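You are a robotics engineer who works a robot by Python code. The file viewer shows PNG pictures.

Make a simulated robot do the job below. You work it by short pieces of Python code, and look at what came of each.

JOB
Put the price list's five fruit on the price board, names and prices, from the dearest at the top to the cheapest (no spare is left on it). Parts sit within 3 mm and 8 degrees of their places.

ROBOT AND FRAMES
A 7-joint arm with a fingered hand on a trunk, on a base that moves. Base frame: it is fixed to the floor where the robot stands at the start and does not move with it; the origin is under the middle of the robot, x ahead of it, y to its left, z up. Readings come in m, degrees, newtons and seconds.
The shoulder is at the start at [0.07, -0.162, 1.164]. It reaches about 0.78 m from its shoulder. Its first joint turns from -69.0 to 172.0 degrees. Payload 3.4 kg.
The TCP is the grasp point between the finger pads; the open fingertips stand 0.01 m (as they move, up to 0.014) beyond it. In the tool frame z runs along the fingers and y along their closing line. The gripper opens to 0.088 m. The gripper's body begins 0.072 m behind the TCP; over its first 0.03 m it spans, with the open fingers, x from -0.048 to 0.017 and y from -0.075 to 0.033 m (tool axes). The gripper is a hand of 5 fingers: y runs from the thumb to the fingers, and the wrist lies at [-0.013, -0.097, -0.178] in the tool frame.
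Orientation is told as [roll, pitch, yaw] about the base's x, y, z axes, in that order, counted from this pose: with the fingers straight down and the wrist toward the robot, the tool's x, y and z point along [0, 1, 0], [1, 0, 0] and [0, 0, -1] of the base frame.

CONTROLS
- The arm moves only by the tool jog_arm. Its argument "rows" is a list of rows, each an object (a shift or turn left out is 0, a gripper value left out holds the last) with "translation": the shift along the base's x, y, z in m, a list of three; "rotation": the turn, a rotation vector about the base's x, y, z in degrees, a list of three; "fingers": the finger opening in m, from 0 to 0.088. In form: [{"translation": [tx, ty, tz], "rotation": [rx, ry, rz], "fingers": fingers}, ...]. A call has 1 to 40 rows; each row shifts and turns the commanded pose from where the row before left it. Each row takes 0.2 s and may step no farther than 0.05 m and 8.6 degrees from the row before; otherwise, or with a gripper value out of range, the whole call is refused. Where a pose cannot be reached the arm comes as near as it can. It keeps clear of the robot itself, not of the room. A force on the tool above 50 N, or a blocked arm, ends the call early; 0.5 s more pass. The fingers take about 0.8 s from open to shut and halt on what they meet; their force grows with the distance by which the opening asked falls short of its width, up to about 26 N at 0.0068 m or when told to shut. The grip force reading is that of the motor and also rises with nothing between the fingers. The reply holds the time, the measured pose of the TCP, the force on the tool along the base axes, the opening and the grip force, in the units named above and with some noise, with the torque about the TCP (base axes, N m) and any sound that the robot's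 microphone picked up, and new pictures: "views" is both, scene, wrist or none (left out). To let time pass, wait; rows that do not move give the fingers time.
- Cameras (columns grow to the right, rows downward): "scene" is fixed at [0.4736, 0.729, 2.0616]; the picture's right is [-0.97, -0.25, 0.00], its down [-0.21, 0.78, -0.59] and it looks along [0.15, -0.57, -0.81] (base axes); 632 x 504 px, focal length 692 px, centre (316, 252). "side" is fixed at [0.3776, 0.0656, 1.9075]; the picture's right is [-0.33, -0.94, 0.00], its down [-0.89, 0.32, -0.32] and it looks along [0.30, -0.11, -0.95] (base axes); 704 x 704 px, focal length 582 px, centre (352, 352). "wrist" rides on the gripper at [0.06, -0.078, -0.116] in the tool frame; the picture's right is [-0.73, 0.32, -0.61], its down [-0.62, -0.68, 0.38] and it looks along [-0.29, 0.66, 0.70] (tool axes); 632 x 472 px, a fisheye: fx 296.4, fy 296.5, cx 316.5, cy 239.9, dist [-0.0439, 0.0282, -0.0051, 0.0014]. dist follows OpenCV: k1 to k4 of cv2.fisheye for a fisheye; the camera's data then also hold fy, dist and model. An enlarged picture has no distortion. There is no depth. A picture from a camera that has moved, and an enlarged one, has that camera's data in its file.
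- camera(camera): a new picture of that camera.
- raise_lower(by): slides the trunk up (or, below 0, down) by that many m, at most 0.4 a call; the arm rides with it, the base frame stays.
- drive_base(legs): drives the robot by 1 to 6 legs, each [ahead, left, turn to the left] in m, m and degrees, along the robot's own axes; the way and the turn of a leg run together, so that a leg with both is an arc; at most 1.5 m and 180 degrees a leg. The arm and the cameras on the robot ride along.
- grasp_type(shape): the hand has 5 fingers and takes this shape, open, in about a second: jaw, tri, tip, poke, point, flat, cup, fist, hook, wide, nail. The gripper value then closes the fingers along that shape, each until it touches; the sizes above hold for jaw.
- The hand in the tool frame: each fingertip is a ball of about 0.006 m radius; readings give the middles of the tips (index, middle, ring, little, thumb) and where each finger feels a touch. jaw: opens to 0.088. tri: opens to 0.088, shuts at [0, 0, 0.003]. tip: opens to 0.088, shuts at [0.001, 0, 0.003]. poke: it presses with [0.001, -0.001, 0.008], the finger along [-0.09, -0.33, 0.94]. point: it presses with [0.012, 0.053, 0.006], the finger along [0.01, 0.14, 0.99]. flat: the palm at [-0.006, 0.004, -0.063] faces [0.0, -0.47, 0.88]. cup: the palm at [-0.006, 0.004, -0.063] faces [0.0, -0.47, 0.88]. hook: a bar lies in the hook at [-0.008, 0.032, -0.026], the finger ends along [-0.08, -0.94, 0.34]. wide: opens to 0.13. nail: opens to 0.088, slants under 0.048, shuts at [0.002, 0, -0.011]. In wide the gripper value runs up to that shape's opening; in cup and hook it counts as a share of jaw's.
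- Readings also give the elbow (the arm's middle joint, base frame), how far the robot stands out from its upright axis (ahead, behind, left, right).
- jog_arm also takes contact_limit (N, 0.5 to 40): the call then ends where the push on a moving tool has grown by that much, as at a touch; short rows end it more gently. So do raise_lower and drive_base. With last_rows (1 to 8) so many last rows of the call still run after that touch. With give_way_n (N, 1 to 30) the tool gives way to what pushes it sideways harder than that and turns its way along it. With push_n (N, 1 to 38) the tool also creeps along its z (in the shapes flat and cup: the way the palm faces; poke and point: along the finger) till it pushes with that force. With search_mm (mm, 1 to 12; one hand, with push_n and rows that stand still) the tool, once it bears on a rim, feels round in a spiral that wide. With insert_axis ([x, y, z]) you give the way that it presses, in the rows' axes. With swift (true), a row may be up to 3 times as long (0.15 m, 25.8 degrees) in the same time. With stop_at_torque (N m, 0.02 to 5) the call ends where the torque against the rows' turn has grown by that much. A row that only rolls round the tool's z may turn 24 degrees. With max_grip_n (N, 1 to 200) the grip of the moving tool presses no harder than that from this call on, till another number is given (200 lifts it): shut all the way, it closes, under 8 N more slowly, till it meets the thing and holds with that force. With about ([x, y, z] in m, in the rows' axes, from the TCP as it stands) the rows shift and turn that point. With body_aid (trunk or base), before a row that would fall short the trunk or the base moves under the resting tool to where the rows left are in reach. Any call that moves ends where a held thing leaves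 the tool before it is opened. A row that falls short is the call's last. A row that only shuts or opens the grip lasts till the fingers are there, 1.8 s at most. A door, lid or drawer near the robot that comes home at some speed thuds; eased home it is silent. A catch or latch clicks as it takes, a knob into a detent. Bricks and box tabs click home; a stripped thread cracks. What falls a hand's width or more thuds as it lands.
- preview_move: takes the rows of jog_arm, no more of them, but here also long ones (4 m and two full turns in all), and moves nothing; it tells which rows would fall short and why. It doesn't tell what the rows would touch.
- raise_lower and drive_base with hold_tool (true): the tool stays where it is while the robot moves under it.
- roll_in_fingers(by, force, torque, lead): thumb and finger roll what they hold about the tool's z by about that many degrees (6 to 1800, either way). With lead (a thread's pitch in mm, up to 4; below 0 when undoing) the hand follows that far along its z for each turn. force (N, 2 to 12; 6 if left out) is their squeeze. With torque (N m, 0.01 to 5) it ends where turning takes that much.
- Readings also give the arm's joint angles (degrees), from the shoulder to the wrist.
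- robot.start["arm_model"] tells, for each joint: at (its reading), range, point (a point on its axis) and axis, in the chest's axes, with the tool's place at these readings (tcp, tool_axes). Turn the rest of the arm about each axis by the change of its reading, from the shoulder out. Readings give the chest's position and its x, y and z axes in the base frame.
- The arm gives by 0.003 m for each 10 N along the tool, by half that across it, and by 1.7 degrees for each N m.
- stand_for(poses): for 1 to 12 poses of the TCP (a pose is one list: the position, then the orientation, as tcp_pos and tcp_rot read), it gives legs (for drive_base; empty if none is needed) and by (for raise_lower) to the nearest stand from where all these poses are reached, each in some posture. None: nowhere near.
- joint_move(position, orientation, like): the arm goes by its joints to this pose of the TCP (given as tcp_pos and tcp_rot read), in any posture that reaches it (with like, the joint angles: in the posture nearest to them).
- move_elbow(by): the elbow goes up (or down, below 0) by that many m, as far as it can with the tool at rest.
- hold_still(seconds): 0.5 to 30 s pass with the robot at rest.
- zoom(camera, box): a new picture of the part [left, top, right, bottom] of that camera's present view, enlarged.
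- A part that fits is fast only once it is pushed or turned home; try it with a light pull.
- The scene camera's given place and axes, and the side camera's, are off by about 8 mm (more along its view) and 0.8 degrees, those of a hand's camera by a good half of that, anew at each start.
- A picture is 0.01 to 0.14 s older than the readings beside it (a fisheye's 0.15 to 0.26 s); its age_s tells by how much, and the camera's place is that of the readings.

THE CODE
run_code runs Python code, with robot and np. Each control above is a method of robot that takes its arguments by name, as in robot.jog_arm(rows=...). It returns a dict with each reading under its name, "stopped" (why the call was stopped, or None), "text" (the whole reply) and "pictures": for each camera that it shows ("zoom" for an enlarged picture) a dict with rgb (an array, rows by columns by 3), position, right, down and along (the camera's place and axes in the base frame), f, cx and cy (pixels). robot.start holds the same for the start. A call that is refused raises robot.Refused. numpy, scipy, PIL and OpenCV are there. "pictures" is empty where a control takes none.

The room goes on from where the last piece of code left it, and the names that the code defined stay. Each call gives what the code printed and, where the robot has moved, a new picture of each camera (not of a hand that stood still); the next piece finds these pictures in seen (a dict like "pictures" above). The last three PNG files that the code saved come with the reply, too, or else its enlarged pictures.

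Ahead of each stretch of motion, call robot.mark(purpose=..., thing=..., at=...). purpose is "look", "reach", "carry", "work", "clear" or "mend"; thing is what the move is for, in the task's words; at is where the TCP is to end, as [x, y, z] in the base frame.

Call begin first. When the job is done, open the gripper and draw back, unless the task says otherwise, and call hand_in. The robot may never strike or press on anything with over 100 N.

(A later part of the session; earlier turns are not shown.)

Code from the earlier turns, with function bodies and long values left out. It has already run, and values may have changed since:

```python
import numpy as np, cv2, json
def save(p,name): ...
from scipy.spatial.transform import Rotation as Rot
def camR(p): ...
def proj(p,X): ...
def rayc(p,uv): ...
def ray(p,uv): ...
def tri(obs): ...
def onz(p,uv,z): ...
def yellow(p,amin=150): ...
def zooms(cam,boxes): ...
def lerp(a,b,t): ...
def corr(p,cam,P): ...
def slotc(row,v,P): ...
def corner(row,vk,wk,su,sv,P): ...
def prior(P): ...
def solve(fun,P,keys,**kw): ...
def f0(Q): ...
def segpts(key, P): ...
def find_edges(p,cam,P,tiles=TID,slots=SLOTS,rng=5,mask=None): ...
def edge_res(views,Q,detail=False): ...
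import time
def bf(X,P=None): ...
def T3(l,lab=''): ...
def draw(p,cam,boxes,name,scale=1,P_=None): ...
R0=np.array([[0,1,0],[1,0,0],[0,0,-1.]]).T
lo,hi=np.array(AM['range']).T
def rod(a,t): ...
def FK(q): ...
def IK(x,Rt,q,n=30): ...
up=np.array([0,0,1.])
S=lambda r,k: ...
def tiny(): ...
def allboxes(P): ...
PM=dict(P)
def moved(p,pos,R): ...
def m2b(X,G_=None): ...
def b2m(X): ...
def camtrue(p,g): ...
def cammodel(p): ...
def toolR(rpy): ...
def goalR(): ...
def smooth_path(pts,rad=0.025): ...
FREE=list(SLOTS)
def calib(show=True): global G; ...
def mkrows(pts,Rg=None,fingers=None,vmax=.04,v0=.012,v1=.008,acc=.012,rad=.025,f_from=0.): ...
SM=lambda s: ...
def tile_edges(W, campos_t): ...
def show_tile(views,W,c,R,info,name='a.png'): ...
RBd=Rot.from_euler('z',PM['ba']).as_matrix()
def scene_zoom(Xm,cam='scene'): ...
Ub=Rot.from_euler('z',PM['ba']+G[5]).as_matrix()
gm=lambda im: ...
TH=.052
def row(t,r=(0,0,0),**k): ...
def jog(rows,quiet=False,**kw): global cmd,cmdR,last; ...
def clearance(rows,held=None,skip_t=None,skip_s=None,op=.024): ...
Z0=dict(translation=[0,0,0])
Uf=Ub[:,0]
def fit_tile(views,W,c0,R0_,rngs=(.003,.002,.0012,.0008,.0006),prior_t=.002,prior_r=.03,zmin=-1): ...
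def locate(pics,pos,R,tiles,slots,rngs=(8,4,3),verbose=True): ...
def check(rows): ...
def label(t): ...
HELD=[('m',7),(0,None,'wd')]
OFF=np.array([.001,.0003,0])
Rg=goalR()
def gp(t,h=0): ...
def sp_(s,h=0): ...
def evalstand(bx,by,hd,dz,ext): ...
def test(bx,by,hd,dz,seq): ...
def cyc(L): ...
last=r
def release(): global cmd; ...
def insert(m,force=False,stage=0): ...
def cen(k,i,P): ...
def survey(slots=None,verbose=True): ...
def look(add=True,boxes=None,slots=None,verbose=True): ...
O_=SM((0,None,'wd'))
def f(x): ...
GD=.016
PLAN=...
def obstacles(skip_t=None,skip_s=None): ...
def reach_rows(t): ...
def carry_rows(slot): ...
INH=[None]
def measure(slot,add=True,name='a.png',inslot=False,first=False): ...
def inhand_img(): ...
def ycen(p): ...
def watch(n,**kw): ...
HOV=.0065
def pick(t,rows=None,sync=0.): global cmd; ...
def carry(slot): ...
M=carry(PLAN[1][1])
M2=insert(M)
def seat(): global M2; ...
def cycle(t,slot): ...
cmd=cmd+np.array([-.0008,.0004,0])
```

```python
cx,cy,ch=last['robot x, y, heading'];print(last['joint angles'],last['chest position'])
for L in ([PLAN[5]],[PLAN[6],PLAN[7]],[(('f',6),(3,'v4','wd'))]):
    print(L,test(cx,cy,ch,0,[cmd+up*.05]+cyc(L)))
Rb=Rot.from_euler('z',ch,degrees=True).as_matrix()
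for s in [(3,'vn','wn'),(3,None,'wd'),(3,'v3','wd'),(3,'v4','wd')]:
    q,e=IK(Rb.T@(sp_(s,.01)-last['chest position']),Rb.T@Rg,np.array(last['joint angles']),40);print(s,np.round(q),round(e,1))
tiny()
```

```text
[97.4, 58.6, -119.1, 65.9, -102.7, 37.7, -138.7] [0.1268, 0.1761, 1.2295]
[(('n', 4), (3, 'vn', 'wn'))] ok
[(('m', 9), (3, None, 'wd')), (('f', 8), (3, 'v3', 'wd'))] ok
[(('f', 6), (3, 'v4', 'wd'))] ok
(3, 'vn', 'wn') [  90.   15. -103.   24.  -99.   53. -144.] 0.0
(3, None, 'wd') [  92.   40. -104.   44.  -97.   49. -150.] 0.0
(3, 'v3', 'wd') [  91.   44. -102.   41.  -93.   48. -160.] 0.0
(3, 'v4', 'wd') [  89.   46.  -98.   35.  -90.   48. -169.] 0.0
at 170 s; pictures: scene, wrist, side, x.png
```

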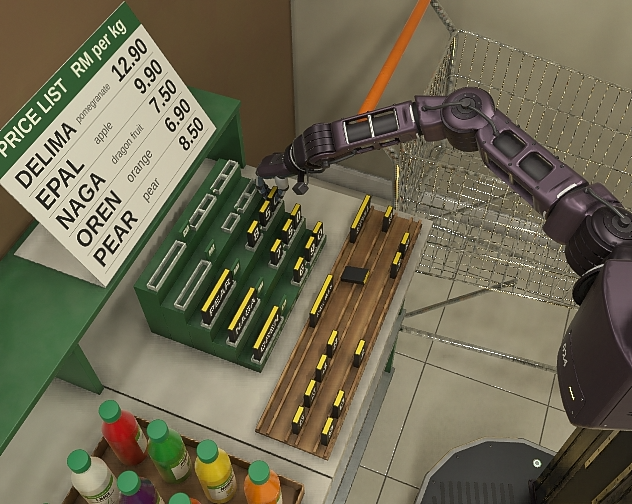

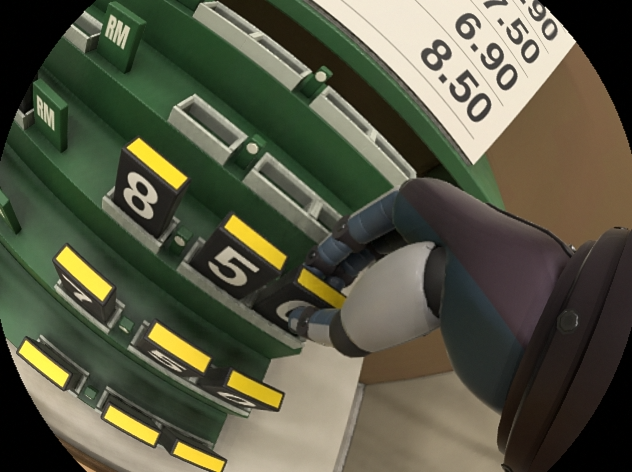

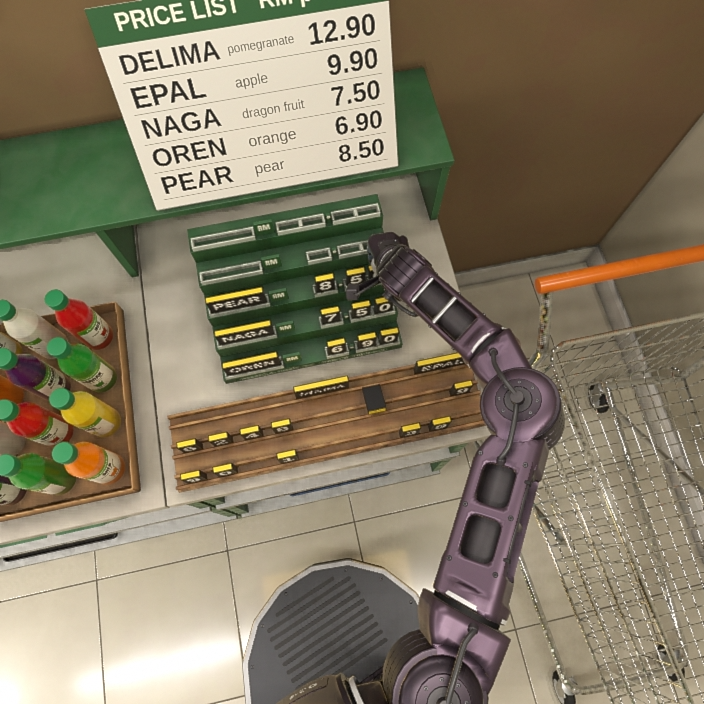

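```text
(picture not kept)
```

```python
GERR=[np.zeros(3)]
def measure(slot,add=True,name='a.png',inslot=False):
    W=(PM['yW'] if slot[1]=='vn' else PM['yw'])+.00396
    pics,pos,R=look(add=add,slots=[s for s in FREE if s!=slot])
    Rh=toolR(last['tcp_rot']);X=np.array(last['tcp_pos']);ce=b2m(X+Rh@[0,-.001,TH-GD])
    wz=zooms('wrist',[[190,210,400,390] if slot[1]=='vn' else [245,245,365,365]])[0]
    views=[moved(wz,pos,R),scene_zoom(ce+up*.025)];Ri=Rh@R0.T
    inits=[(ce-GERR[0]*[0,1,1],Ri),(ce,Ri)]
    if INH[0] is not None and not add: inits.insert(0,(b2m(X+Rh@INH[0][0]),Rh@INH[0][1]))
    if inslot: inits.append((SM(slot)-up*PM['h'],RBd))
    inits+=[(ce+RBd@np.array(o)/1000,Ri) for o in[(0,0,-4),(0,0,3),(0,2.5,-2),(0,-2.5,-2),(0,2.5,2),(0,-2.5,2),(0,0,-7)]];best=None
    for c0,Ri in inits:
        try: o=fit_tile(views,W,c0,Ri,zmin=SM(slot)[2]+.002 if inslot else -1)
        except Exception as e: continue
        if best is None or sum(o[2]['n'])>sum(best[2]['n']): best=o
        if sum(best[2]['n'])>(100 if inslot else 158)*(2 if slot[1]=='vn' else 1): break
    c,Rt_,info=best;show_tile(views,W,c,Rt_,info,name);INH[0]=(Rh.T@(m2b(c)-X),Rh.T@Rt_)
    d=RBd.T@(c-SM(slot));rv=np.degrees(Rot.from_matrix(RBd.T@Rt_).as_rotvec())
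    print('tile bottom vs slot (u,v,z) mm',np.round(d*1000,1),'tilt',np.round(rv,1),'in hand',np.round(RBd.T@(c-ce)*1000,1),'n',info['n'],'med',round(info['med'],2))
    return c,Rt_,info,d,rv
def cycle(t,slot):
    if HELD:
        seat();assert M2[3][2]<-.0085 and np.abs(M2[4]).max()<4 and HELD[1] is not None,'not seated'
        release()
    print('=====',label(t),slot)
    pick(t,sync=.2);GERR[0]=last['tcp_pos']-gp(t);survey();m=carry(slot);globals()['M']=m
    assert sum(m[2]['n'])>140,'weak fit'
    globals()['M2']=insert(m)
cycle(*PLAN[5])
```

```text
t 171.8 pos [0.8091, -0.1327, 0.9845] err [-0.7  3.   0.7] rot [0.2, -2.0, -9.0] F [-0.13, -0.18, 0.01] w 0.0225 g 0.0 stop  []
===== name plate EPAL (3, 'vn', 'wn')
name plate EPAL 13 [(5.5, ('frame', (3, 'v4', 'wd')), 0, 2), (5.7, ('tile', (2, 'v4', 'wd')), 1, 6), (11.6, ('step', 3), 0, 2)]
t 175.7 pos [0.6405, -0.1976, 0.8944] err [0.9 1.4 0. ] rot [0.1, 0.2, -7.2] F [-0.1, -0.2, -0.3] w 0.0225 g 0.0 stop  []
t 176.9 pos [0.6404, -0.1977, 0.8943] err [ 0.8  1.3 -0.1] rot [0.1, 0.2, -7.2] F [-0.08, -0.2, 0.29] w 0.0066 g 6.2 stop  []
touch [[0.0073, 0.006, 0.003], [-0.0064, 0.0063, 0.0039], None, None, [0.0006, -0.0067, 0.0037]] tips [[0.0074, 0.0094, 0.0033], [-0.0076, 0.01, 0.0046], [-0.0002, -0.0097, 0.0028]] q [93.2, 87.3, -126.0, 97.2, -131.9, 30.1, -121.3] elbow [0.3308, -0.2551, 1.2164]
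 survey (2, 'v4') digit tile 0 top off mm [ 0.4  0.1 -0.1] yaw 0.0 edges [4, 4]
26 [(5.9, ('RM', 3), 23, 25), (14.5, ('tile', (2, 'vn', 'wn')), 15, 19), (16.9, ('step', 3), 23, 11)]
t 182.4 pos [0.8916, 0.1162, 1.0336] err [ 1.5  2.2 -0.6] rot [0.1, 0.3, -7.2] F [0.03, 0.04, -0.15] w 0.0046 g 5.7 stop  []
q [89.7, 13.5, -99.6, 21.1, -100.5, 54.1, -146.5]
locate n 417 med mrad 0.11 shift mm [-0.7 -0.1 -0.1] rot mrad [-1.1  0.7  0.6]
tile bottom vs slot (u,v,z) mm [0.6 2.2 6. ] tilt [-0.6  1.5 -1.5] in hand [-0.3 -0.5  0.1] n [196, 151] med 0.04
corr0 [-1.  -1.5 -0. ] [ 0.6 -1.5  1.5]
t 184.0 pos [0.8878, 0.1144, 1.03] err [-1.2  1.7 -0.3] rot [0.7, -1.2, -5.8] F [-0.26, -0.11, -0.49] w 0.0046 g 5.9 stop  []
locate n 390 med mrad 0.11 shift mm [-0.2  0.4 -0. ] rot mrad [ 0.7  0.6 -0. ]
tile bottom vs slot (u,v,z) mm [-0.9  1.1  2.6] tilt [ 0.5 -0.   0.2] in hand [0.7 0.3 0.3] n [181, 159] med 0.07
corr [ 0.5 -0.7  0. ] [-0.  0. -0.] depth 14.0
t 185.6 pos [0.8883, 0.1128, 1.0171] err [-1.2  0.9  0.7] rot [0.7, -1.2, -5.8] F [0.2, -0.3, 0.6] w 0.0045 g 5.9 stop  []
locate n 366 med mrad 0.11 shift mm [-1.1  0.7  0.9] rot mrad [-1.1 -0.1 -0.8]
tile bottom vs slot (u,v,z) mm [  0.2  -0.2 -10. ] tilt [ 0.9 -1.3  0.3] in hand [1.1 0.5 0.5] n [125, 109] med 0.06
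at 186 s; pictures: scene, wrist, side, a.png, b.png
```

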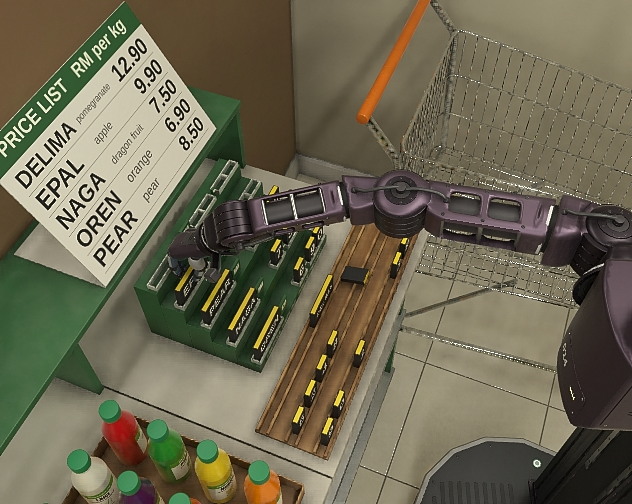

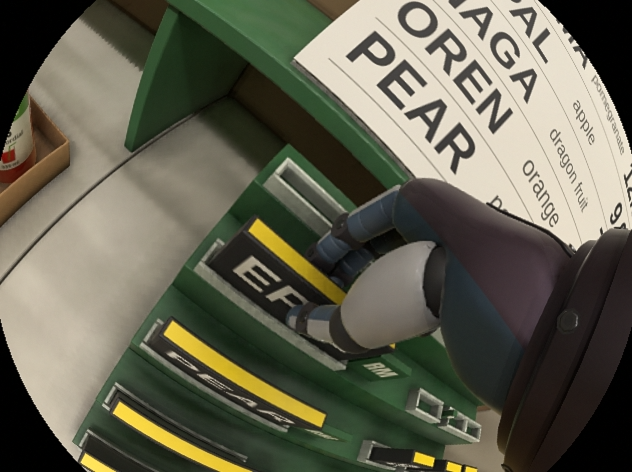

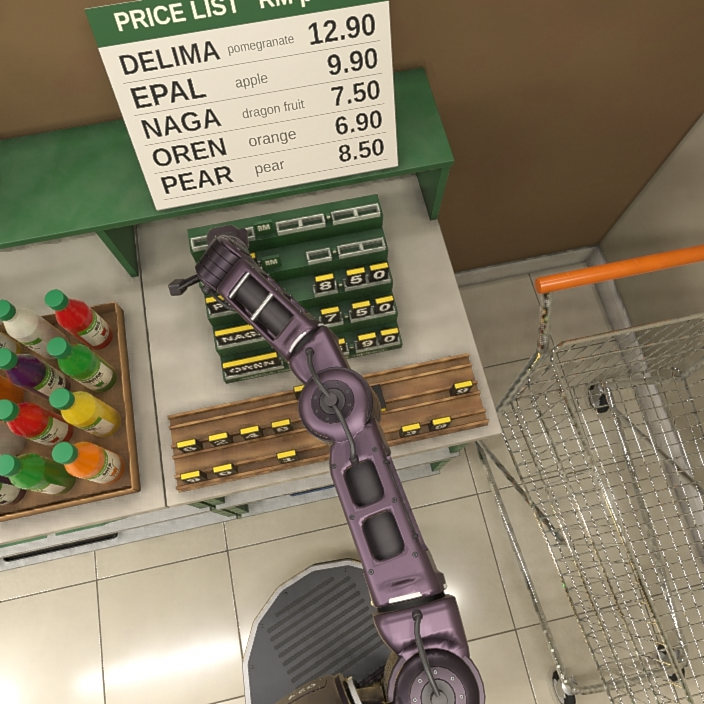

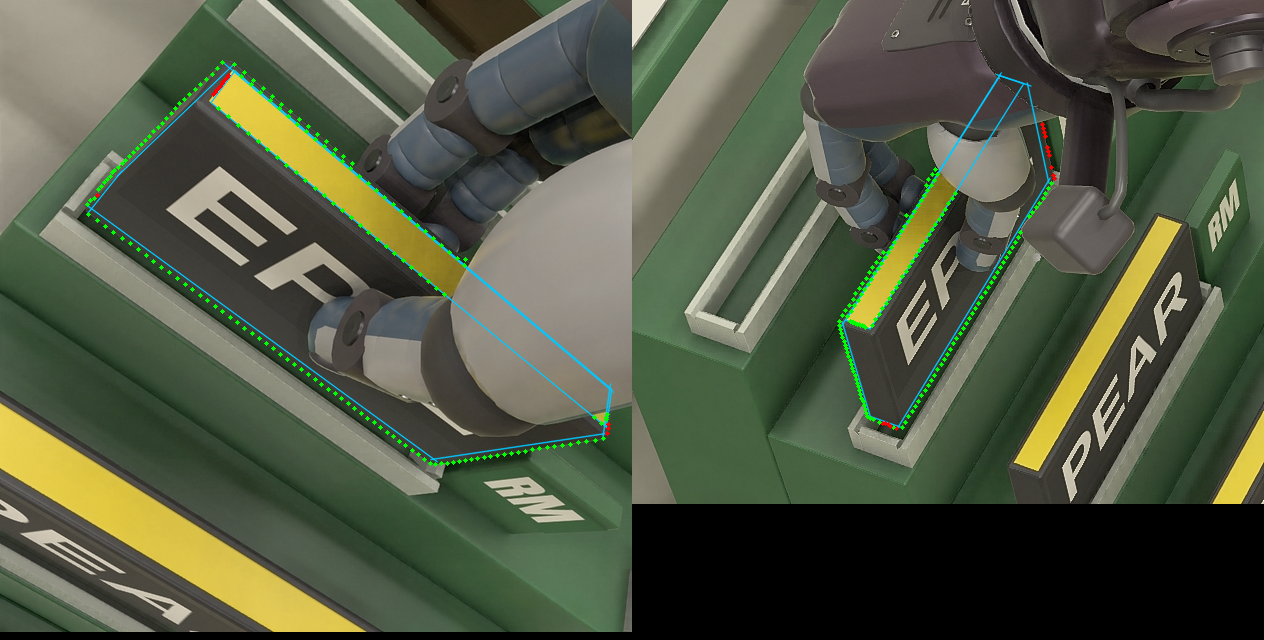

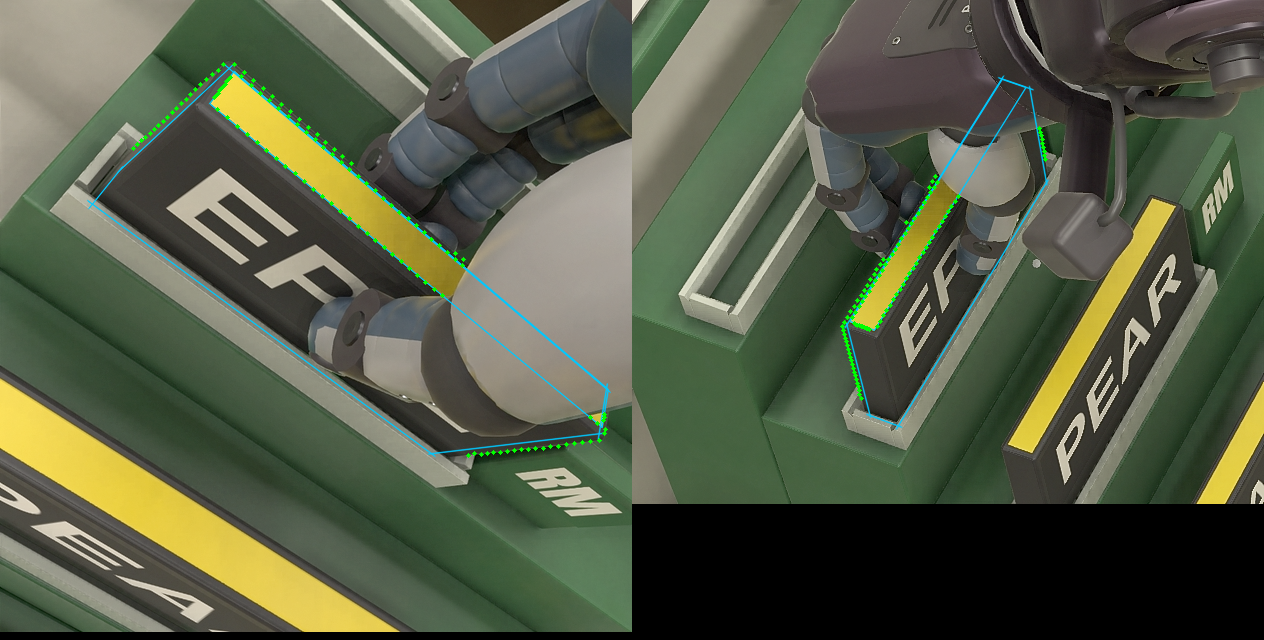

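```python
cmd=cmd+np.array([0,.001,0])
cycle(*PLAN[6])
```

```text
t 187.0 pos [0.8888, 0.1131, 1.0184] err [-0.7  0.2  2. ] rot [0.7, -1.2, -5.8] F [-0.49, 0.13, -0.11] w 0.0249 g 0.0 stop  []
===== digit tile 9 (3, None, 'wd')
digit tile 9 20 [(4.3, ('frame', (4, 'vn', 'wn')), 0, 2), (5.2, ('tile', (3, 'vn', 'wn')), 1, 6), (8.7, ('step', 4), 0, 2)]
t 192.0 pos [0.581, -0.2126, 0.8945] err [-1.3  1.   0.2] rot [0.0, 0.2, -7.2] F [-0.2, 0.9, 0.5] w 0.0249 g 0.0 stop  []
t 193.5 pos [0.581, -0.2126, 0.8946] err [-1.3  1.   0.3] rot [0.0, 0.2, -7.2] F [-0.04, 0.07, 0.23] w 0.0092 g 5.4 stop  []
touch [[0.0065, 0.0059, 0.0043], [-0.0073, 0.0055, 0.0027], None, None, [0.0006, -0.0054, 0.0024]] tips [[0.0072, 0.0097, 0.0038], [-0.008, 0.0103, 0.0029], [-0.0004, -0.0111, 0.0015]] q [93.8, 98.8, -126.4, 106.5, -136.9, 31.2, -123.2] elbow [0.2688, -0.2723, 1.2138]
 survey (3, 'vn') name plate EPAL top off mm [-0.1 -0.4 -0.1] yaw 0.3 edges [4, 4]
23 [(16.9, ('step', 3), 20, 11), (18.5, ('tile', (2, None, 'wd')), 13, 23), (18.5, ('tile', (2, 'v3', 'wd')), 13, 11)]
t 199.0 pos [0.8694, -0.0415, 1.033] err [-1.4  0.4 -1.1] rot [0.0, 0.2, -7.2] F [-0.23, 0.18, 0.18] w 0.0098 g 4.9 stop  []
q [92.3, 40.0, -100.7, 44.1, -99.6, 51.6, -150.3]
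locate n 658 med mrad 0.15 shift mm [1.3 0.6 0.4] rot mrad [ 0.6 -2.3 -1.2]
tile bottom vs slot (u,v,z) mm [-1.6  0.5  1.7] tilt [-0.3  1.8 -0.4] in hand [-0.  -0.  -3.6] n [68, 103] med 0.05
corr [-0.2 -0.4 -0. ] [ 0.  -1.8  0. ] depth 13.5
t 201.0 pos [0.8687, -0.0424, 1.0225] err [-1.8 -0.1 -0. ] rot [0.1, -1.2, -7.3] F [0.1, 1.2, 1.1] w 0.0101 g 5.1 stop stopped in row 7: the force on the tool  []
locate n 620 med mrad 0.15 shift mm [0.1 0.3 1.2] rot mrad [-1.1  1.2  0.4]
tile bottom vs slot (u,v,z) mm [ -0.1  -0.4 -10.5] tilt [ 0.3  0.1 -0.7] in hand [ 1.1 -0.  -5.4] n [54, 64] med 0.05
at 201 s; pictures: scene, wrist, side, a.png, b.png
```

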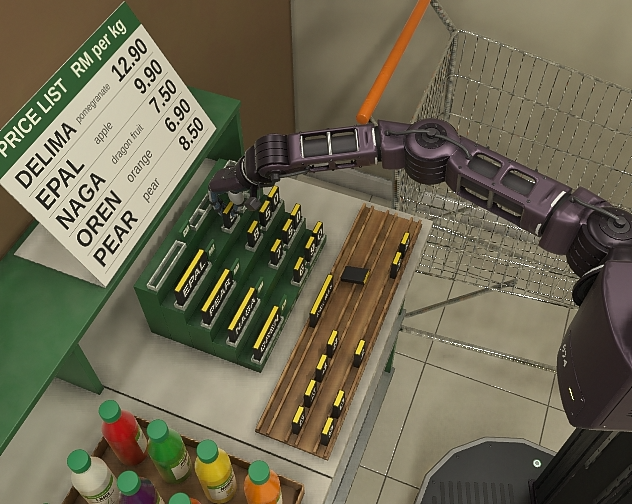

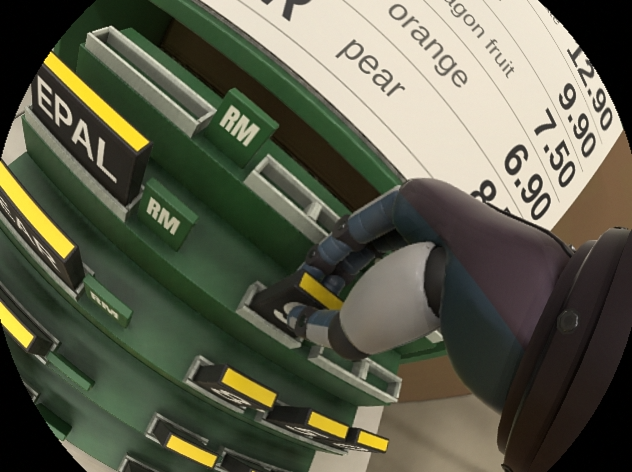

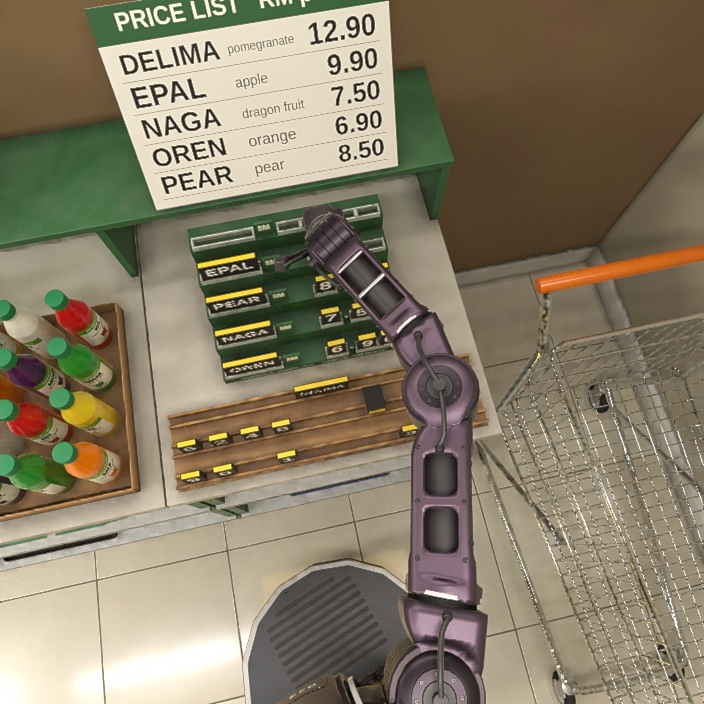

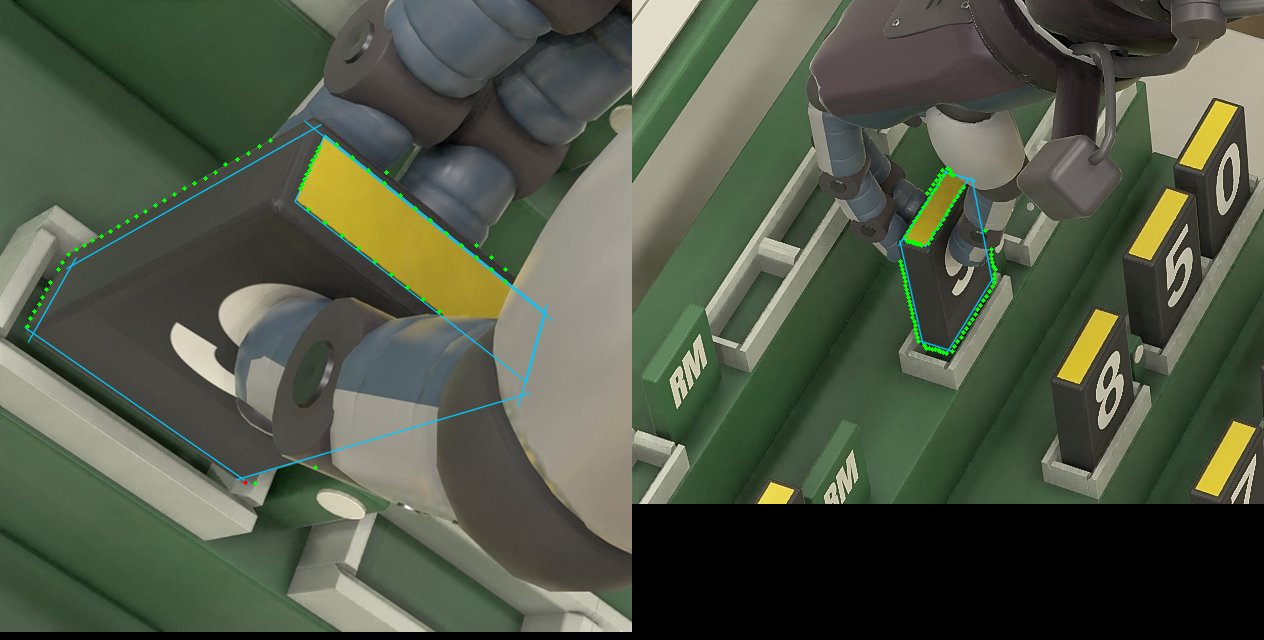

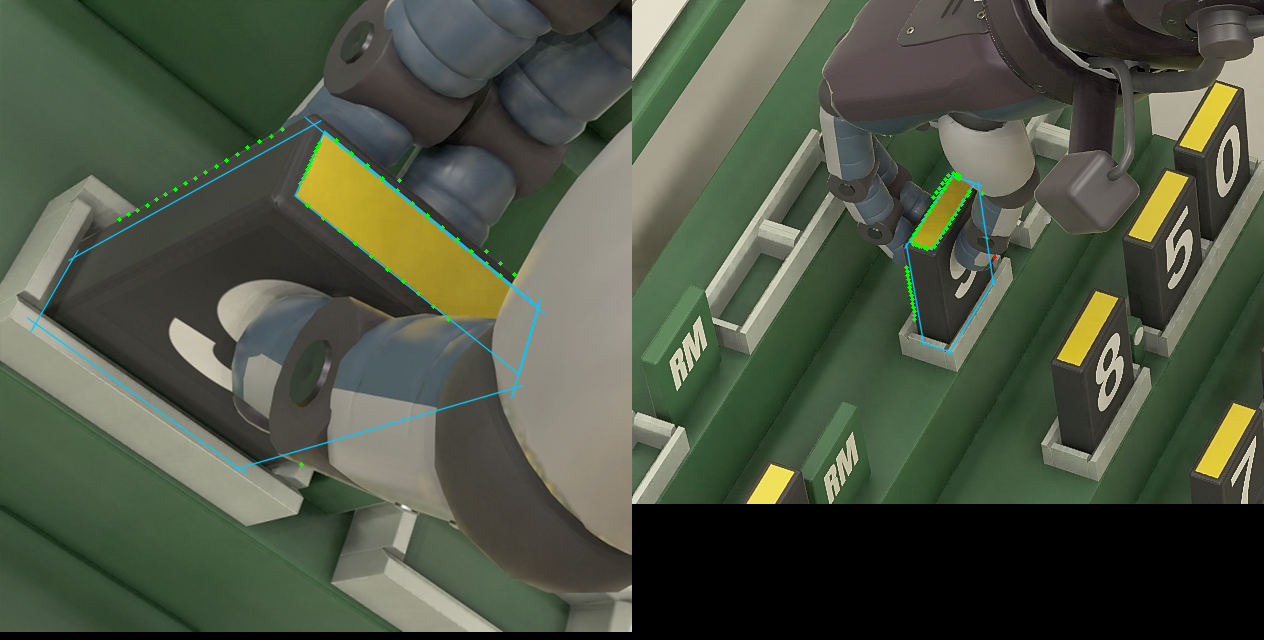

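```python
HOV=.0075
def carry_rows(slot):
    hov=m2b(SM(slot))+up*(HOV+TH-GD)+Ub@OFF
    a=cmd+up*.075;c=hov+up*.024;b=c-Uf*.035+up*.006
    b[2]=max(b[2],a[2]);c[2]=max(c[2],b[2]-.012)
    return hov,mkrows([a,b,c,hov],goalR(),vmax=.036,v0=.008,v1=.002,acc=.0055,rad=.024)+[Z0]*3
cycle(*PLAN[7])
```

```text
t 202.3 pos [0.8706, -0.0433, 1.0224] err [ 0.1 -1.  -0.1] rot [0.1, -1.2, -7.3] F [0.0, 0.3, 0.6] w 0.0232 g 0.0 stop  []
===== digit tile 9 (3, 'v3', 'wd')
digit tile 9 17 [(4.7, ('tile', (3, None, 'wd')), 1, 6), (5.7, ('frame', (4, None, 'wd')), 0, 2), (10.9, ('step', 4), 0, 0)]
t 206.9 pos [0.5348, -0.1526, 0.8937] err [ 0.4 -0.4 -0.7] rot [0.3, 0.1, -7.3] F [-0.3, 0.0, 0.3] w 0.0232 g 0.1 stop  []
t 208.1 pos [0.5346, -0.1527, 0.8933] err [ 0.2 -0.5 -1.1] rot [0.2, 0.1, -7.4] F [-0.11, -0.09, 0.34] w 0.0074 g 5.0 stop  []
touch [[0.0066, 0.0043, 0.0046], [-0.0078, 0.0038, 0.0036], None, None, [-0.0004, -0.0077, 0.0033]] tips [[0.0074, 0.0079, 0.0037], [-0.0069, 0.0084, 0.0029], [0.0001, -0.0128, 0.0029]] q [93.3, 102.6, -128.9, 123.8, -153.3, 41.9, -106.9] elbow [0.2489, -0.274, 1.2086]
 survey (3, None) digit tile 9 top off mm [ 0.3  0.2 -0. ] yaw -0.3 edges [4, 4]
21 [(8.6, ('frame', (3, 'v4', 'wd')), 18, 11), (17.9, ('step', 3), 18, 11), (19.1, ('frame', (3, None, 'wd')), 18, 23)]
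t 213.2 pos [0.8632, -0.1007, 1.0339] err [-0.7 -3.2 -1.2] rot [0.1, 0.2, -7.4] F [-0.04, 0.06, -0.15] w 0.0052 g 5.3 stop  []
q [92.2, 44.9, -99.7, 41.3, -94.8, 50.5, -159.8]
locate n 695 med mrad 0.19 shift mm [ 1.   0.8 -0. ] rot mrad [ 0.5 -0.4 -0.7]
tile bottom vs slot (u,v,z) mm [-1.8 -0.4  4.1] tilt [1.3 1.7 2.9] in hand [-1.4  2.5 -2.2] n [84, 108] med 0.08
corr0 [ 0.6 -1.3 -0. ] [-0.  -1.7 -2.9]
t 214.2 pos [0.864, -0.0998, 1.0332] err [-0.4 -1.  -0. ] rot [0.2, -1.5, -10.2] F [0.07, -0.01, -0.33] w 0.0053 g 4.9 stop  []
locate n 677 med mrad 0.18 shift mm [0.6 0.8 0.9] rot mrad [-1.7  0.7  2.1]
tile bottom vs slot (u,v,z) mm [ 0.4 -0.3  1.1] tilt [1.4 0.2 0.3] in hand [-0.9  1.5 -4.4] n [86, 98] med 0.05
corr [-0.5  0.1 -0. ] [-0. -0. -0.] depth 12.4
t 215.9 pos [0.8618, -0.1003, 1.0213] err [-2.1 -1.6  0.4] rot [0.2, -1.5, -10.2] F [0.7, 0.5, 0.2] w 0.0067 g 5.0 stop  []
locate n 665 med mrad 0.2 shift mm [-0.1  1.3  1.6] rot mrad [-2.8 -1.   0.5]
tile bottom vs slot (u,v,z) mm [ -0.1  -0.5 -10.4] tilt [ 3.1 -1.2  0.1] in hand [ 0.7  2.1 -4.1] n [52, 59] med 0.1
at 216 s; pictures: scene, wrist, side, a.png, b.png
```

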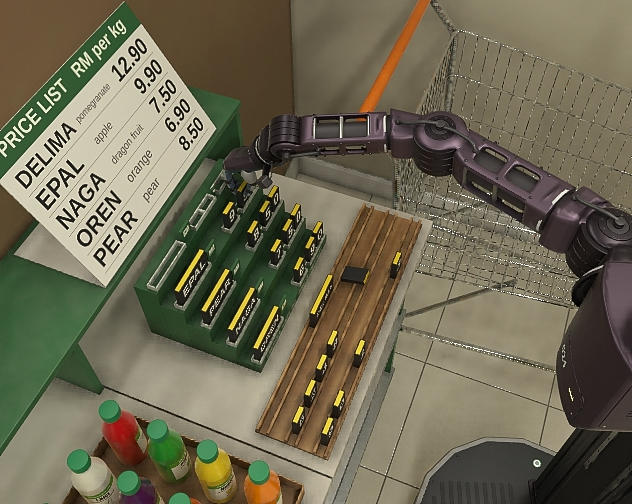

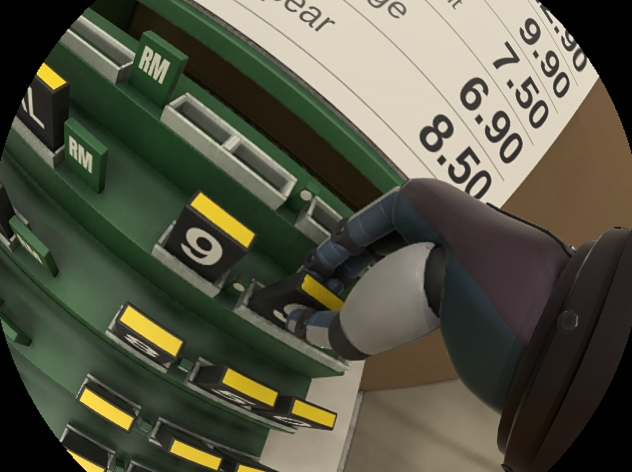

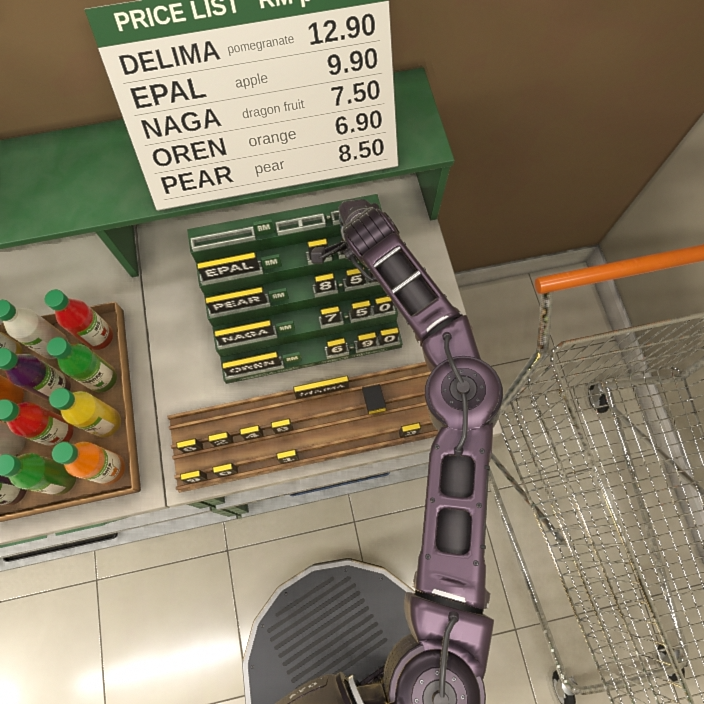

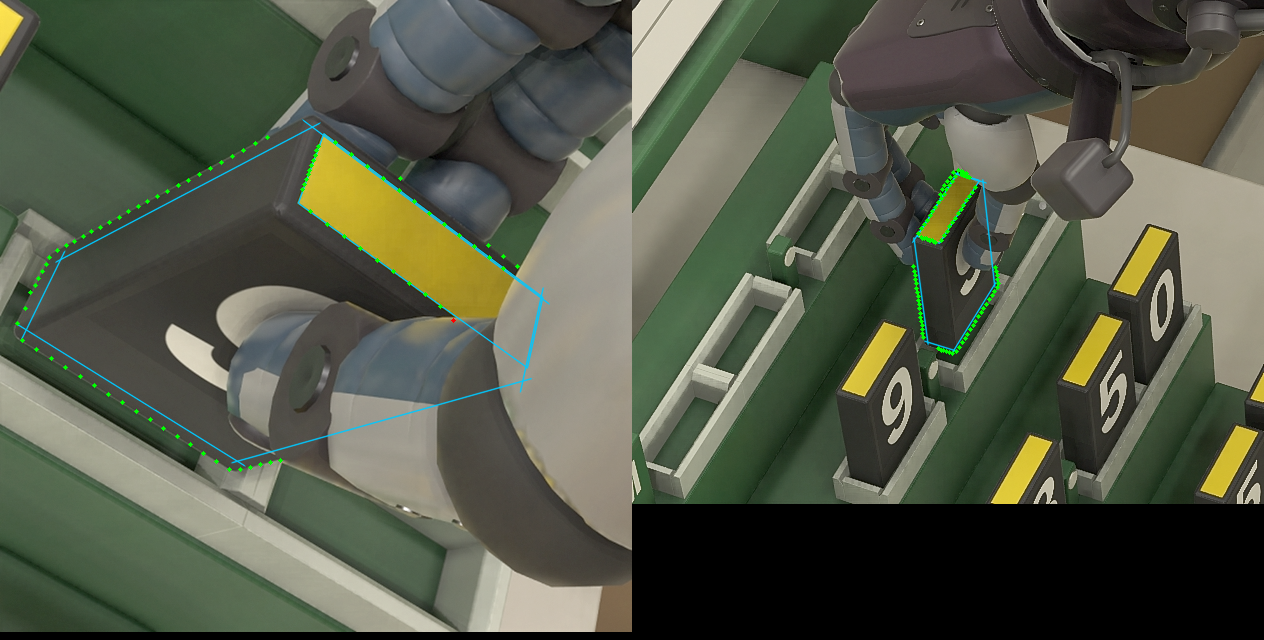

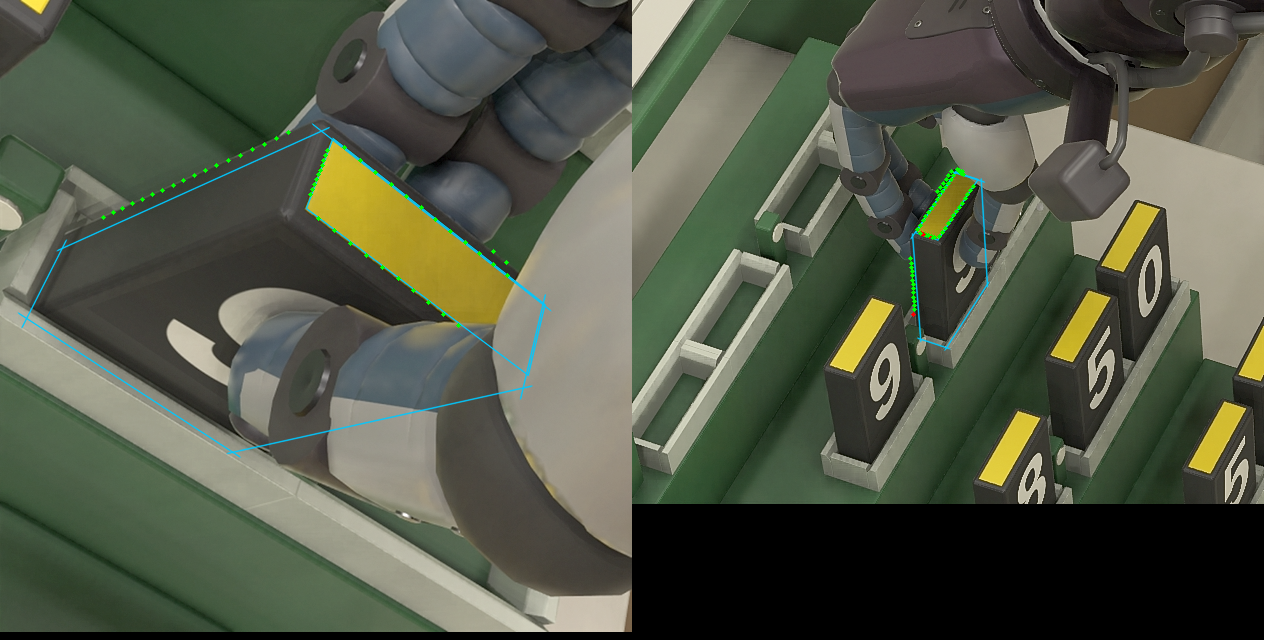

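```python
def bfb(x): return m2b(O_+RBd@(np.array(x)/1000))
def handR(side,th):  # th>0: hand leans toward the robot
    t=np.radians(th);z=np.array([np.sin(t),0,-np.cos(t)]);y=np.array([0,side,0.]);return Ub@np.array([np.cross(y,z),y,z]).T
def rpy(R): return Rot.from_matrix(R@R0.T).as_euler('xyz',degrees=True)
rng_=np.random.default_rng(0)
def evalseq(stand,seq,nst=10):
    bx,by,hd,cz=stand;Rb=Rot.from_euler('z',hd,degrees=True).as_matrix();best=None
    for k in range(nst):
        q=np.array(last['joint angles']) if k==0 else rng_.uniform(lo,hi);ms=[];qs=[]
        for j,(x,R) in enumerate(seq):
            q,e=IK(Rb.T@(x-[bx,by,cz]),Rb.T@R,q,45 if j==0 else 15);ms.append(min((q-lo).min(),(hi-q).min())-e);qs.append(np.r_[q,(FK(q)[2][3][2]+cz)*100])
        if k==0: first=(min(ms),np.array(qs))
        if best is None or min(ms)>best[0]: best=(min(ms),np.array(qs))
    return first,best
def recseq(side,th1,dest):
    pk=bfb((-114.8,-47.2,-5.6));s=[(pk-handR(side,th1)[:,2]*.06,handR(side,th1)),(pk,handR(side,th1))]
    for a in(.33,.66): s.append((pk+(dest-pk)*a+up*.05,handR(side,th1-73.6*a)))
    return s+[(dest+up*.03,handR(side,th1-73.6)),(dest,handR(side,th1-73.6))]
dest=bfb((-119.8,-47.2,13))
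for stand in [(.125,.177,12.1,1.23),(.21,.19,12.1,1.23)]:
  for side in(1,-1):
    for th1 in(25,37,50):
        a,b=evalseq(stand,recseq(side,th1,dest),6);print(stand[0],side,th1,round(a[0]),round(b[0]),np.round(b[1][[1,-1]]).astype(int).tolist())
```

```text
0.125 1 25 -558 -243 [[-6, 73, -16, 103, -84, 35, 101, 113], [68, 38, -114, 11, -22, 81, 96, 112]]
0.125 1 37 -632 -80 [[-21, 64, 1, 108, 83, -32, -82, 109], [72, 50, -108, 39, 149, -81, -82, 115]]
0.125 1 50 -534 4 [[48, 85, -98, 110, -79, -15, 86, 119], [78, 61, -111, 62, -35, 74, 98, 118]]
0.125 -1 25 -193 -85 [[16, -22, 32, 113, 124, 78, -105, 96], [81, -3, 130, 43, 16, 81, -109, 116]]
0.125 -1 37 -124 -63 [[93, -23, 147, 116, 41, -25, -73, 122], [86, -11, 128, 63, 22, 74, -107, 119]]
0.125 -1 50 -207 -88 [[-5, -9, 14, 116, -50, -67, 111, 92], [84, -21, 115, 80, -138, -62, 65, 119]]
0.21 1 25 -572 -387 [[-36, 105, -24, 117, -111, -12, 141, 127], [-66, 147, -38, 76, -129, -81, 172, 131]]
0.21 1 37 -85 -1 [[97, 100, -145, 121, 67, -1, -58, 120], [69, 70, -104, 74, 142, -79, -74, 118]]
0.21 1 50 -190 2 [[158, 85, 136, 121, 97, 32, -94, 123], [101, 21, 144, 87, 60, 77, 31, 126]]
0.21 -1 25 -145 -48 [[94, -23, 147, 130, 21, -28, -60, 123], [87, -14, 132, 80, 19, 68, -115, 120]]
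0.21 -1 37 -193 -75 [[88, -23, 147, 132, 33, -42, -57, 120], [93, -17, 134, 92, 22, 54, -111, 123]]
0.21 -1 50 -256 -114 [[80, -23, 147, 131, -134, 54, 128, 116], [93, -23, 129, 104, -141, -41, 62, 123]]
at 216 s; pictures: none, as the robot has not moved
```

```python
def recseq(side,th1,th2,dest):
    pk=bfb((-114.8,-47.2,-5.6));s=[(pk,handR(side,th1))]
    s.append(((pk+dest)/2+up*.04,handR(side,(th1-th2)/2)))
    return s+[(dest,handR(side,-th2))]
def ev(stand,seq,inits):
    bx,by,hd,cz=stand;Rb=Rot.from_euler('z',hd,degrees=True).as_matrix();best=None
    for q in inits:
        q=np.array(q,float);ms=[];qs=[]
        for j,(x,R) in enumerate(seq):
            q,e=IK(Rb.T@(x-[bx,by,cz]),Rb.T@R,q,30 if j==0 else 18);ms.append(min((q-lo).min(),(hi-q).min())-e);qs.append(np.r_[q,(FK(q)[2][3][2]+cz)*100])
        if best is None or min(ms)>best[0]: best=(min(ms),np.array(qs))
    return best
IN=[[60,85,-100,110,-79,10,86],[90,90,-130,110,100,0,-90],[90,80,-120,110,-150,30,150]]
res=[];t0=time.time()
for bx,by in[(.19,.0),(.19,.06),(.12,.0),(.12,.08),(.21,.14)]:
  for hd in(0,20,40):
    for cz in(1.16,1.23,1.32):
      for v in(15,):
        b=ev((bx,by,hd,cz),recseq(1,30,40,bfb((-119.8,v,13))),IN);res.append((b[0],bx,by,hd,cz,v,b[1]))
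res.sort(key=lambda r:-r[0]);print(time.time()-t0)
for r in res[:14]: print(np.round(r[:6],2),np.round(r[6][[0,-1]]).astype(int).tolist())
```

```text
4.485724449157715
[26.29  0.19  0.06 40.    1.32 15.  ] [[19, 87, -100, 116, -64, -41, 93, 128], [44, 74, -99, 76, -18, 55, 99, 124]]
[22.95  0.19  0.   40.    1.32 15.  ] [[17, 81, -90, 120, -46, -41, 74, 125], [26, 68, -66, 79, 141, -54, -62, 120]]
[19.73  0.21  0.14 40.    1.23 15.  ] [[29, 110, -115, 124, 91, 38, -68, 129], [-32, 100, -31, 91, -4, 59, 87, 125]]
[16.98  0.19  0.06 20.    1.32 15.  ] [[49, 73, -112, 115, 141, 25, -118, 124], [51, 51, -89, 67, 138, -64, -63, 118]]
[16.47  0.21  0.14 40.    1.32 15.  ] [[11, 90, -104, 109, 97, 49, -69, 129], [-9, 76, -39, 74, -31, 65, 99, 123]]
[16.19  0.12  0.   40.    1.32 15.  ] [[32, 82, -96, 110, -45, -28, 80, 126], [55, 59, -106, 54, -15, 65, 103, 121]]
[16.09  0.19  0.   20.    1.32 15.  ] [[-20, 33, -8, 117, -143, 44, 123, 106], [45, 44, -74, 68, -55, 65, 128, 115]]
[15.16  0.19  0.    0.    1.23 15.  ] [[17, 40, -44, 124, -143, 57, 143, 100], [72, 24, -101, 67, -42, 66, 133, 113]]
[14.46  0.21  0.14 20.    1.32 15.  ] [[29, 84, -96, 111, -75, -19, 93, 127], [51, 60, -95, 69, -36, 67, 107, 121]]
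[13.16  0.19  0.06 20.    1.23 15.  ] [[-32, 60, 2, 131, -136, 38, 142, 108], [52, 60, -77, 85, -50, 68, 134, 113]]
[12.27  0.19  0.06  0.    1.16 15.  ] [[34, 61, -53, 132, -128, 49, 151, 103], [84, 35, -109, 78, -33, 68, 132, 112]]
[12.1   0.19  0.06  0.    1.23 15.  ] [[19, 54, -46, 123, -134, 45, 141, 105], [73, 31, -104, 68, -38, 69, 127, 114]]
[11.8   0.19  0.06 40.    1.23 15.  ] [[30, 104, -103, 132, 123, 33, -95, 127], [35, 87, -76, 93, 150, -57, -64, 120]]
[11.57  0.19  0.    0.    1.16 15.  ] [[69, 54, -95, 132, 34, -45, 3, 109], [77, 28, -96, 77, 136, -68, -37, 109]]
at 216 s; pictures: none, as the robot has not moved
```

```python
def mg(stand,pts,q0=(100,40,-110,70,-110,60,-120.)):
    bx,by,hd,cz=stand;Rb=Rot.from_euler('z',hd,degrees=True).as_matrix();q=np.array(q0,float);ms=[]
    for e in pts:
        q,err=IK(Rb.T@(e-[bx,by,cz]),Rb.T@Rg,q,22);ms.append(min((q-lo).min(),(hi-q).min())-err)
    return ms
res=[];t0=time.time()
for bx,by in[(.18,.0),(.2,.0),(.18,.05),(.205,.05),(.19,.1),(.21,.1),(.19,.15),(.215,.15),(.22,.2)]:
  for hd in(5,15,25,35):
    for cz in(1.23,1.28,1.33):
        st=(bx,by,hd,cz);v=60
        m1=mg(st,[sp_((4,'vn','wn'),.045),sp_((4,'vn','wn')),gp(('m',1),.07),gp(('f',0)),gp(('n',2)),sp_((4,'v4','wd'),.045)])
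        if min(m1)<0: continue
        m2=mg(st,[gp(('n',2),.07),gp(('f',3),.07),gp(('f',3))])[1:]
        m3=mg(st,[gp(('n',2),.07),bfb((-119.8,v,80)),bfb((-119.8,v,10))])[1:]
        b=ev(st,recseq(1,30,40,bfb((-119.8,v,13))),IN)
        res.append((min(min(m1),b[0],min(m3)),st,np.round([min(m1),min(m2),min(m3),b[0]]),b[1]))
res.sort(key=lambda r:-r[0]);print(time.time()-t0)
for r in res[:20]: print(r[1],r[2],np.round(r[3][[0,-1]]).astype(int).tolist())
```

```text
9.821724653244019
(0.21, 0.1, 5, 1.23) [ 3.  3.  2. 15.] [[2, 69, -35, 127, -131, 33, 142, 110], [69, 41, -98, 78, -44, 66, 132, 114]]
(0.21, 0.1, 5, 1.28) [ 4.  0.  2. 14.] [[-3, 61, -33, 119, -131, 31, 132, 112], [62, 36, -95, 69, -46, 67, 126, 115]]
(0.18, 0.0, 25, 1.23) [ 5.  5.  2. 11.] [[-24, 42, 4, 133, -141, 55, 137, 101], [54, 52, -76, 83, -54, 62, 143, 111]]
(0.205, 0.05, 15, 1.23) [ 5.  4.  1. 12.] [[-22, 51, -5, 132, -136, 48, 136, 104], [60, 48, -86, 85, -52, 63, 140, 112]]
(0.2, 0.0, 25, 1.23) [3. 5. 1. 8.] [[-28, 39, 5, 136, -143, 55, 137, 101], [50, 54, -72, 89, -57, 60, 147, 111]]
(0.215, 0.15, 5, 1.23) [  7. -11.   1.  13.] [[29, 83, -71, 123, -129, 14, 146, 118], [72, 46, -103, 79, -40, 68, 125, 115]]
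(0.205, 0.05, 15, 1.33) [ 4. -1.  0. 16.] [[-20, 43, -13, 114, -136, 35, 122, 110], [48, 38, -80, 64, -55, 65, 127, 116]]
(0.205, 0.05, 15, 1.28) [ 5.  1.  0. 18.] [[-22, 46, -8, 124, -137, 42, 128, 107], [53, 44, -82, 76, -54, 63, 134, 114]]
(0.2, 0.0, 25, 1.33) [ 6.  1.  0. 19.] [[-27, 29, 0, 117, -142, 42, 119, 108], [39, 43, -66, 69, -61, 62, 133, 115]]
(0.215, 0.15, 5, 1.28) [  3. -20.   0.  12.] [[74, 75, -130, 115, 140, 9, -121, 124], [63, 42, -99, 70, 137, -69, -60, 117]]
(0.19, 0.1, 15, 1.28) [ 6. -6.  0. 15.] [[67, 78, -124, 118, 148, 17, -125, 123], [60, 48, -94, 71, 138, -65, -57, 117]]
(0.19, 0.1, 15, 1.23) [ 7.  1. -0. 15.] [[47, 86, -94, 127, 8, -16, 14, 120], [64, 53, -92, 80, 136, -66, -49, 114]]
(0.2, 0.0, 25, 1.28) [ 4.  2. -1. 15.] [[-28, 32, 3, 127, -143, 50, 126, 104], [43, 49, -69, 80, -60, 61, 141, 113]]
(0.19, 0.1, 15, 1.33) [ 1. -9. -2. 14.] [[48, 73, -110, 109, 132, 17, -112, 124], [53, 41, -91, 58, 137, -67, -64, 118]]
(0.19, 0.15, 15, 1.23) [  8. -27.  -4.  10.] [[91, 94, -137, 121, -141, 6, 161, 121], [74, 57, -109, 78, -34, 67, 119, 117]]
(0.22, 0.2, 5, 1.23) [  6. -57.  -7.  10.] [[56, 89, -100, 118, -74, 8, 91, 121], [75, 51, -110, 77, -36, 71, 118, 117]]
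(0.18, 0.05, 25, 1.28) [ 7. -2. -7. 16.] [[-34, 48, 5, 122, -134, 36, 130, 109], [45, 53, -71, 75, -53, 65, 132, 114]]
(0.18, 0.05, 25, 1.33) [ 3. -4. -7. 15.] [[42, 75, -106, 113, 136, 27, -112, 125], [48, 48, -85, 63, 137, -62, -60, 118]]
(0.19, 0.15, 15, 1.28) [  2. -33. -12.  15.] [[42, 86, -97, 114, -57, -7, 76, 124], [68, 51, -111, 69, -30, 66, 112, 119]]
(0.18, 0.0, 35, 1.28) [  4.   0. -13.  18.] [[-37, 30, 16, 126, -138, 46, 124, 105], [31, 58, -55, 80, -57, 62, 137, 113]]
at 216 s; pictures: none, as the robot has not moved
```

```python
cx,cy,ch=last['robot x, y, heading']
print(test(cx,cy,ch,0,[cmd+up*.05]+cyc([(('f',1),(3,'v4','wd'))])))
gA=cyc([(('n',2),(4,'vn','wn')),(('f',3),(4,'v1','wd')),(('m',1),(4,None,'wd'))])
def gB(v): return cyc([(('f',0),(4,'v3','wd'))])+[bfb((-119.8,v,80)),bfb((-119.8,v,10)),bfb((-119.8,v,80)),sp_((4,'v4','wd'),.045),sp_((4,'v4','wd'))]
for st in [(.205,.07,12.1,0),(.195,.07,12.1,0),(.21,.1,8,0),(.2,.04,17,0),(.19,.05,17,0),(.19,.09,14,0)]:
    print(st,test(*st,gA),'|',test(*st,gB(65)))
tiny()
```

```text
ok
(0.205, 0.07, 12.1, 0) ok | ok
(0.195, 0.07, 12.1, 0) ok | ok
(0.21, 0.1, 8, 0) ok | ok
(0.2, 0.04, 17, 0) ok | ok
(0.19, 0.05, 17, 0) ok | ok
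(0.19, 0.09, 14, 0) ok | ok
at 216 s; pictures: scene, wrist, side, x.png
```

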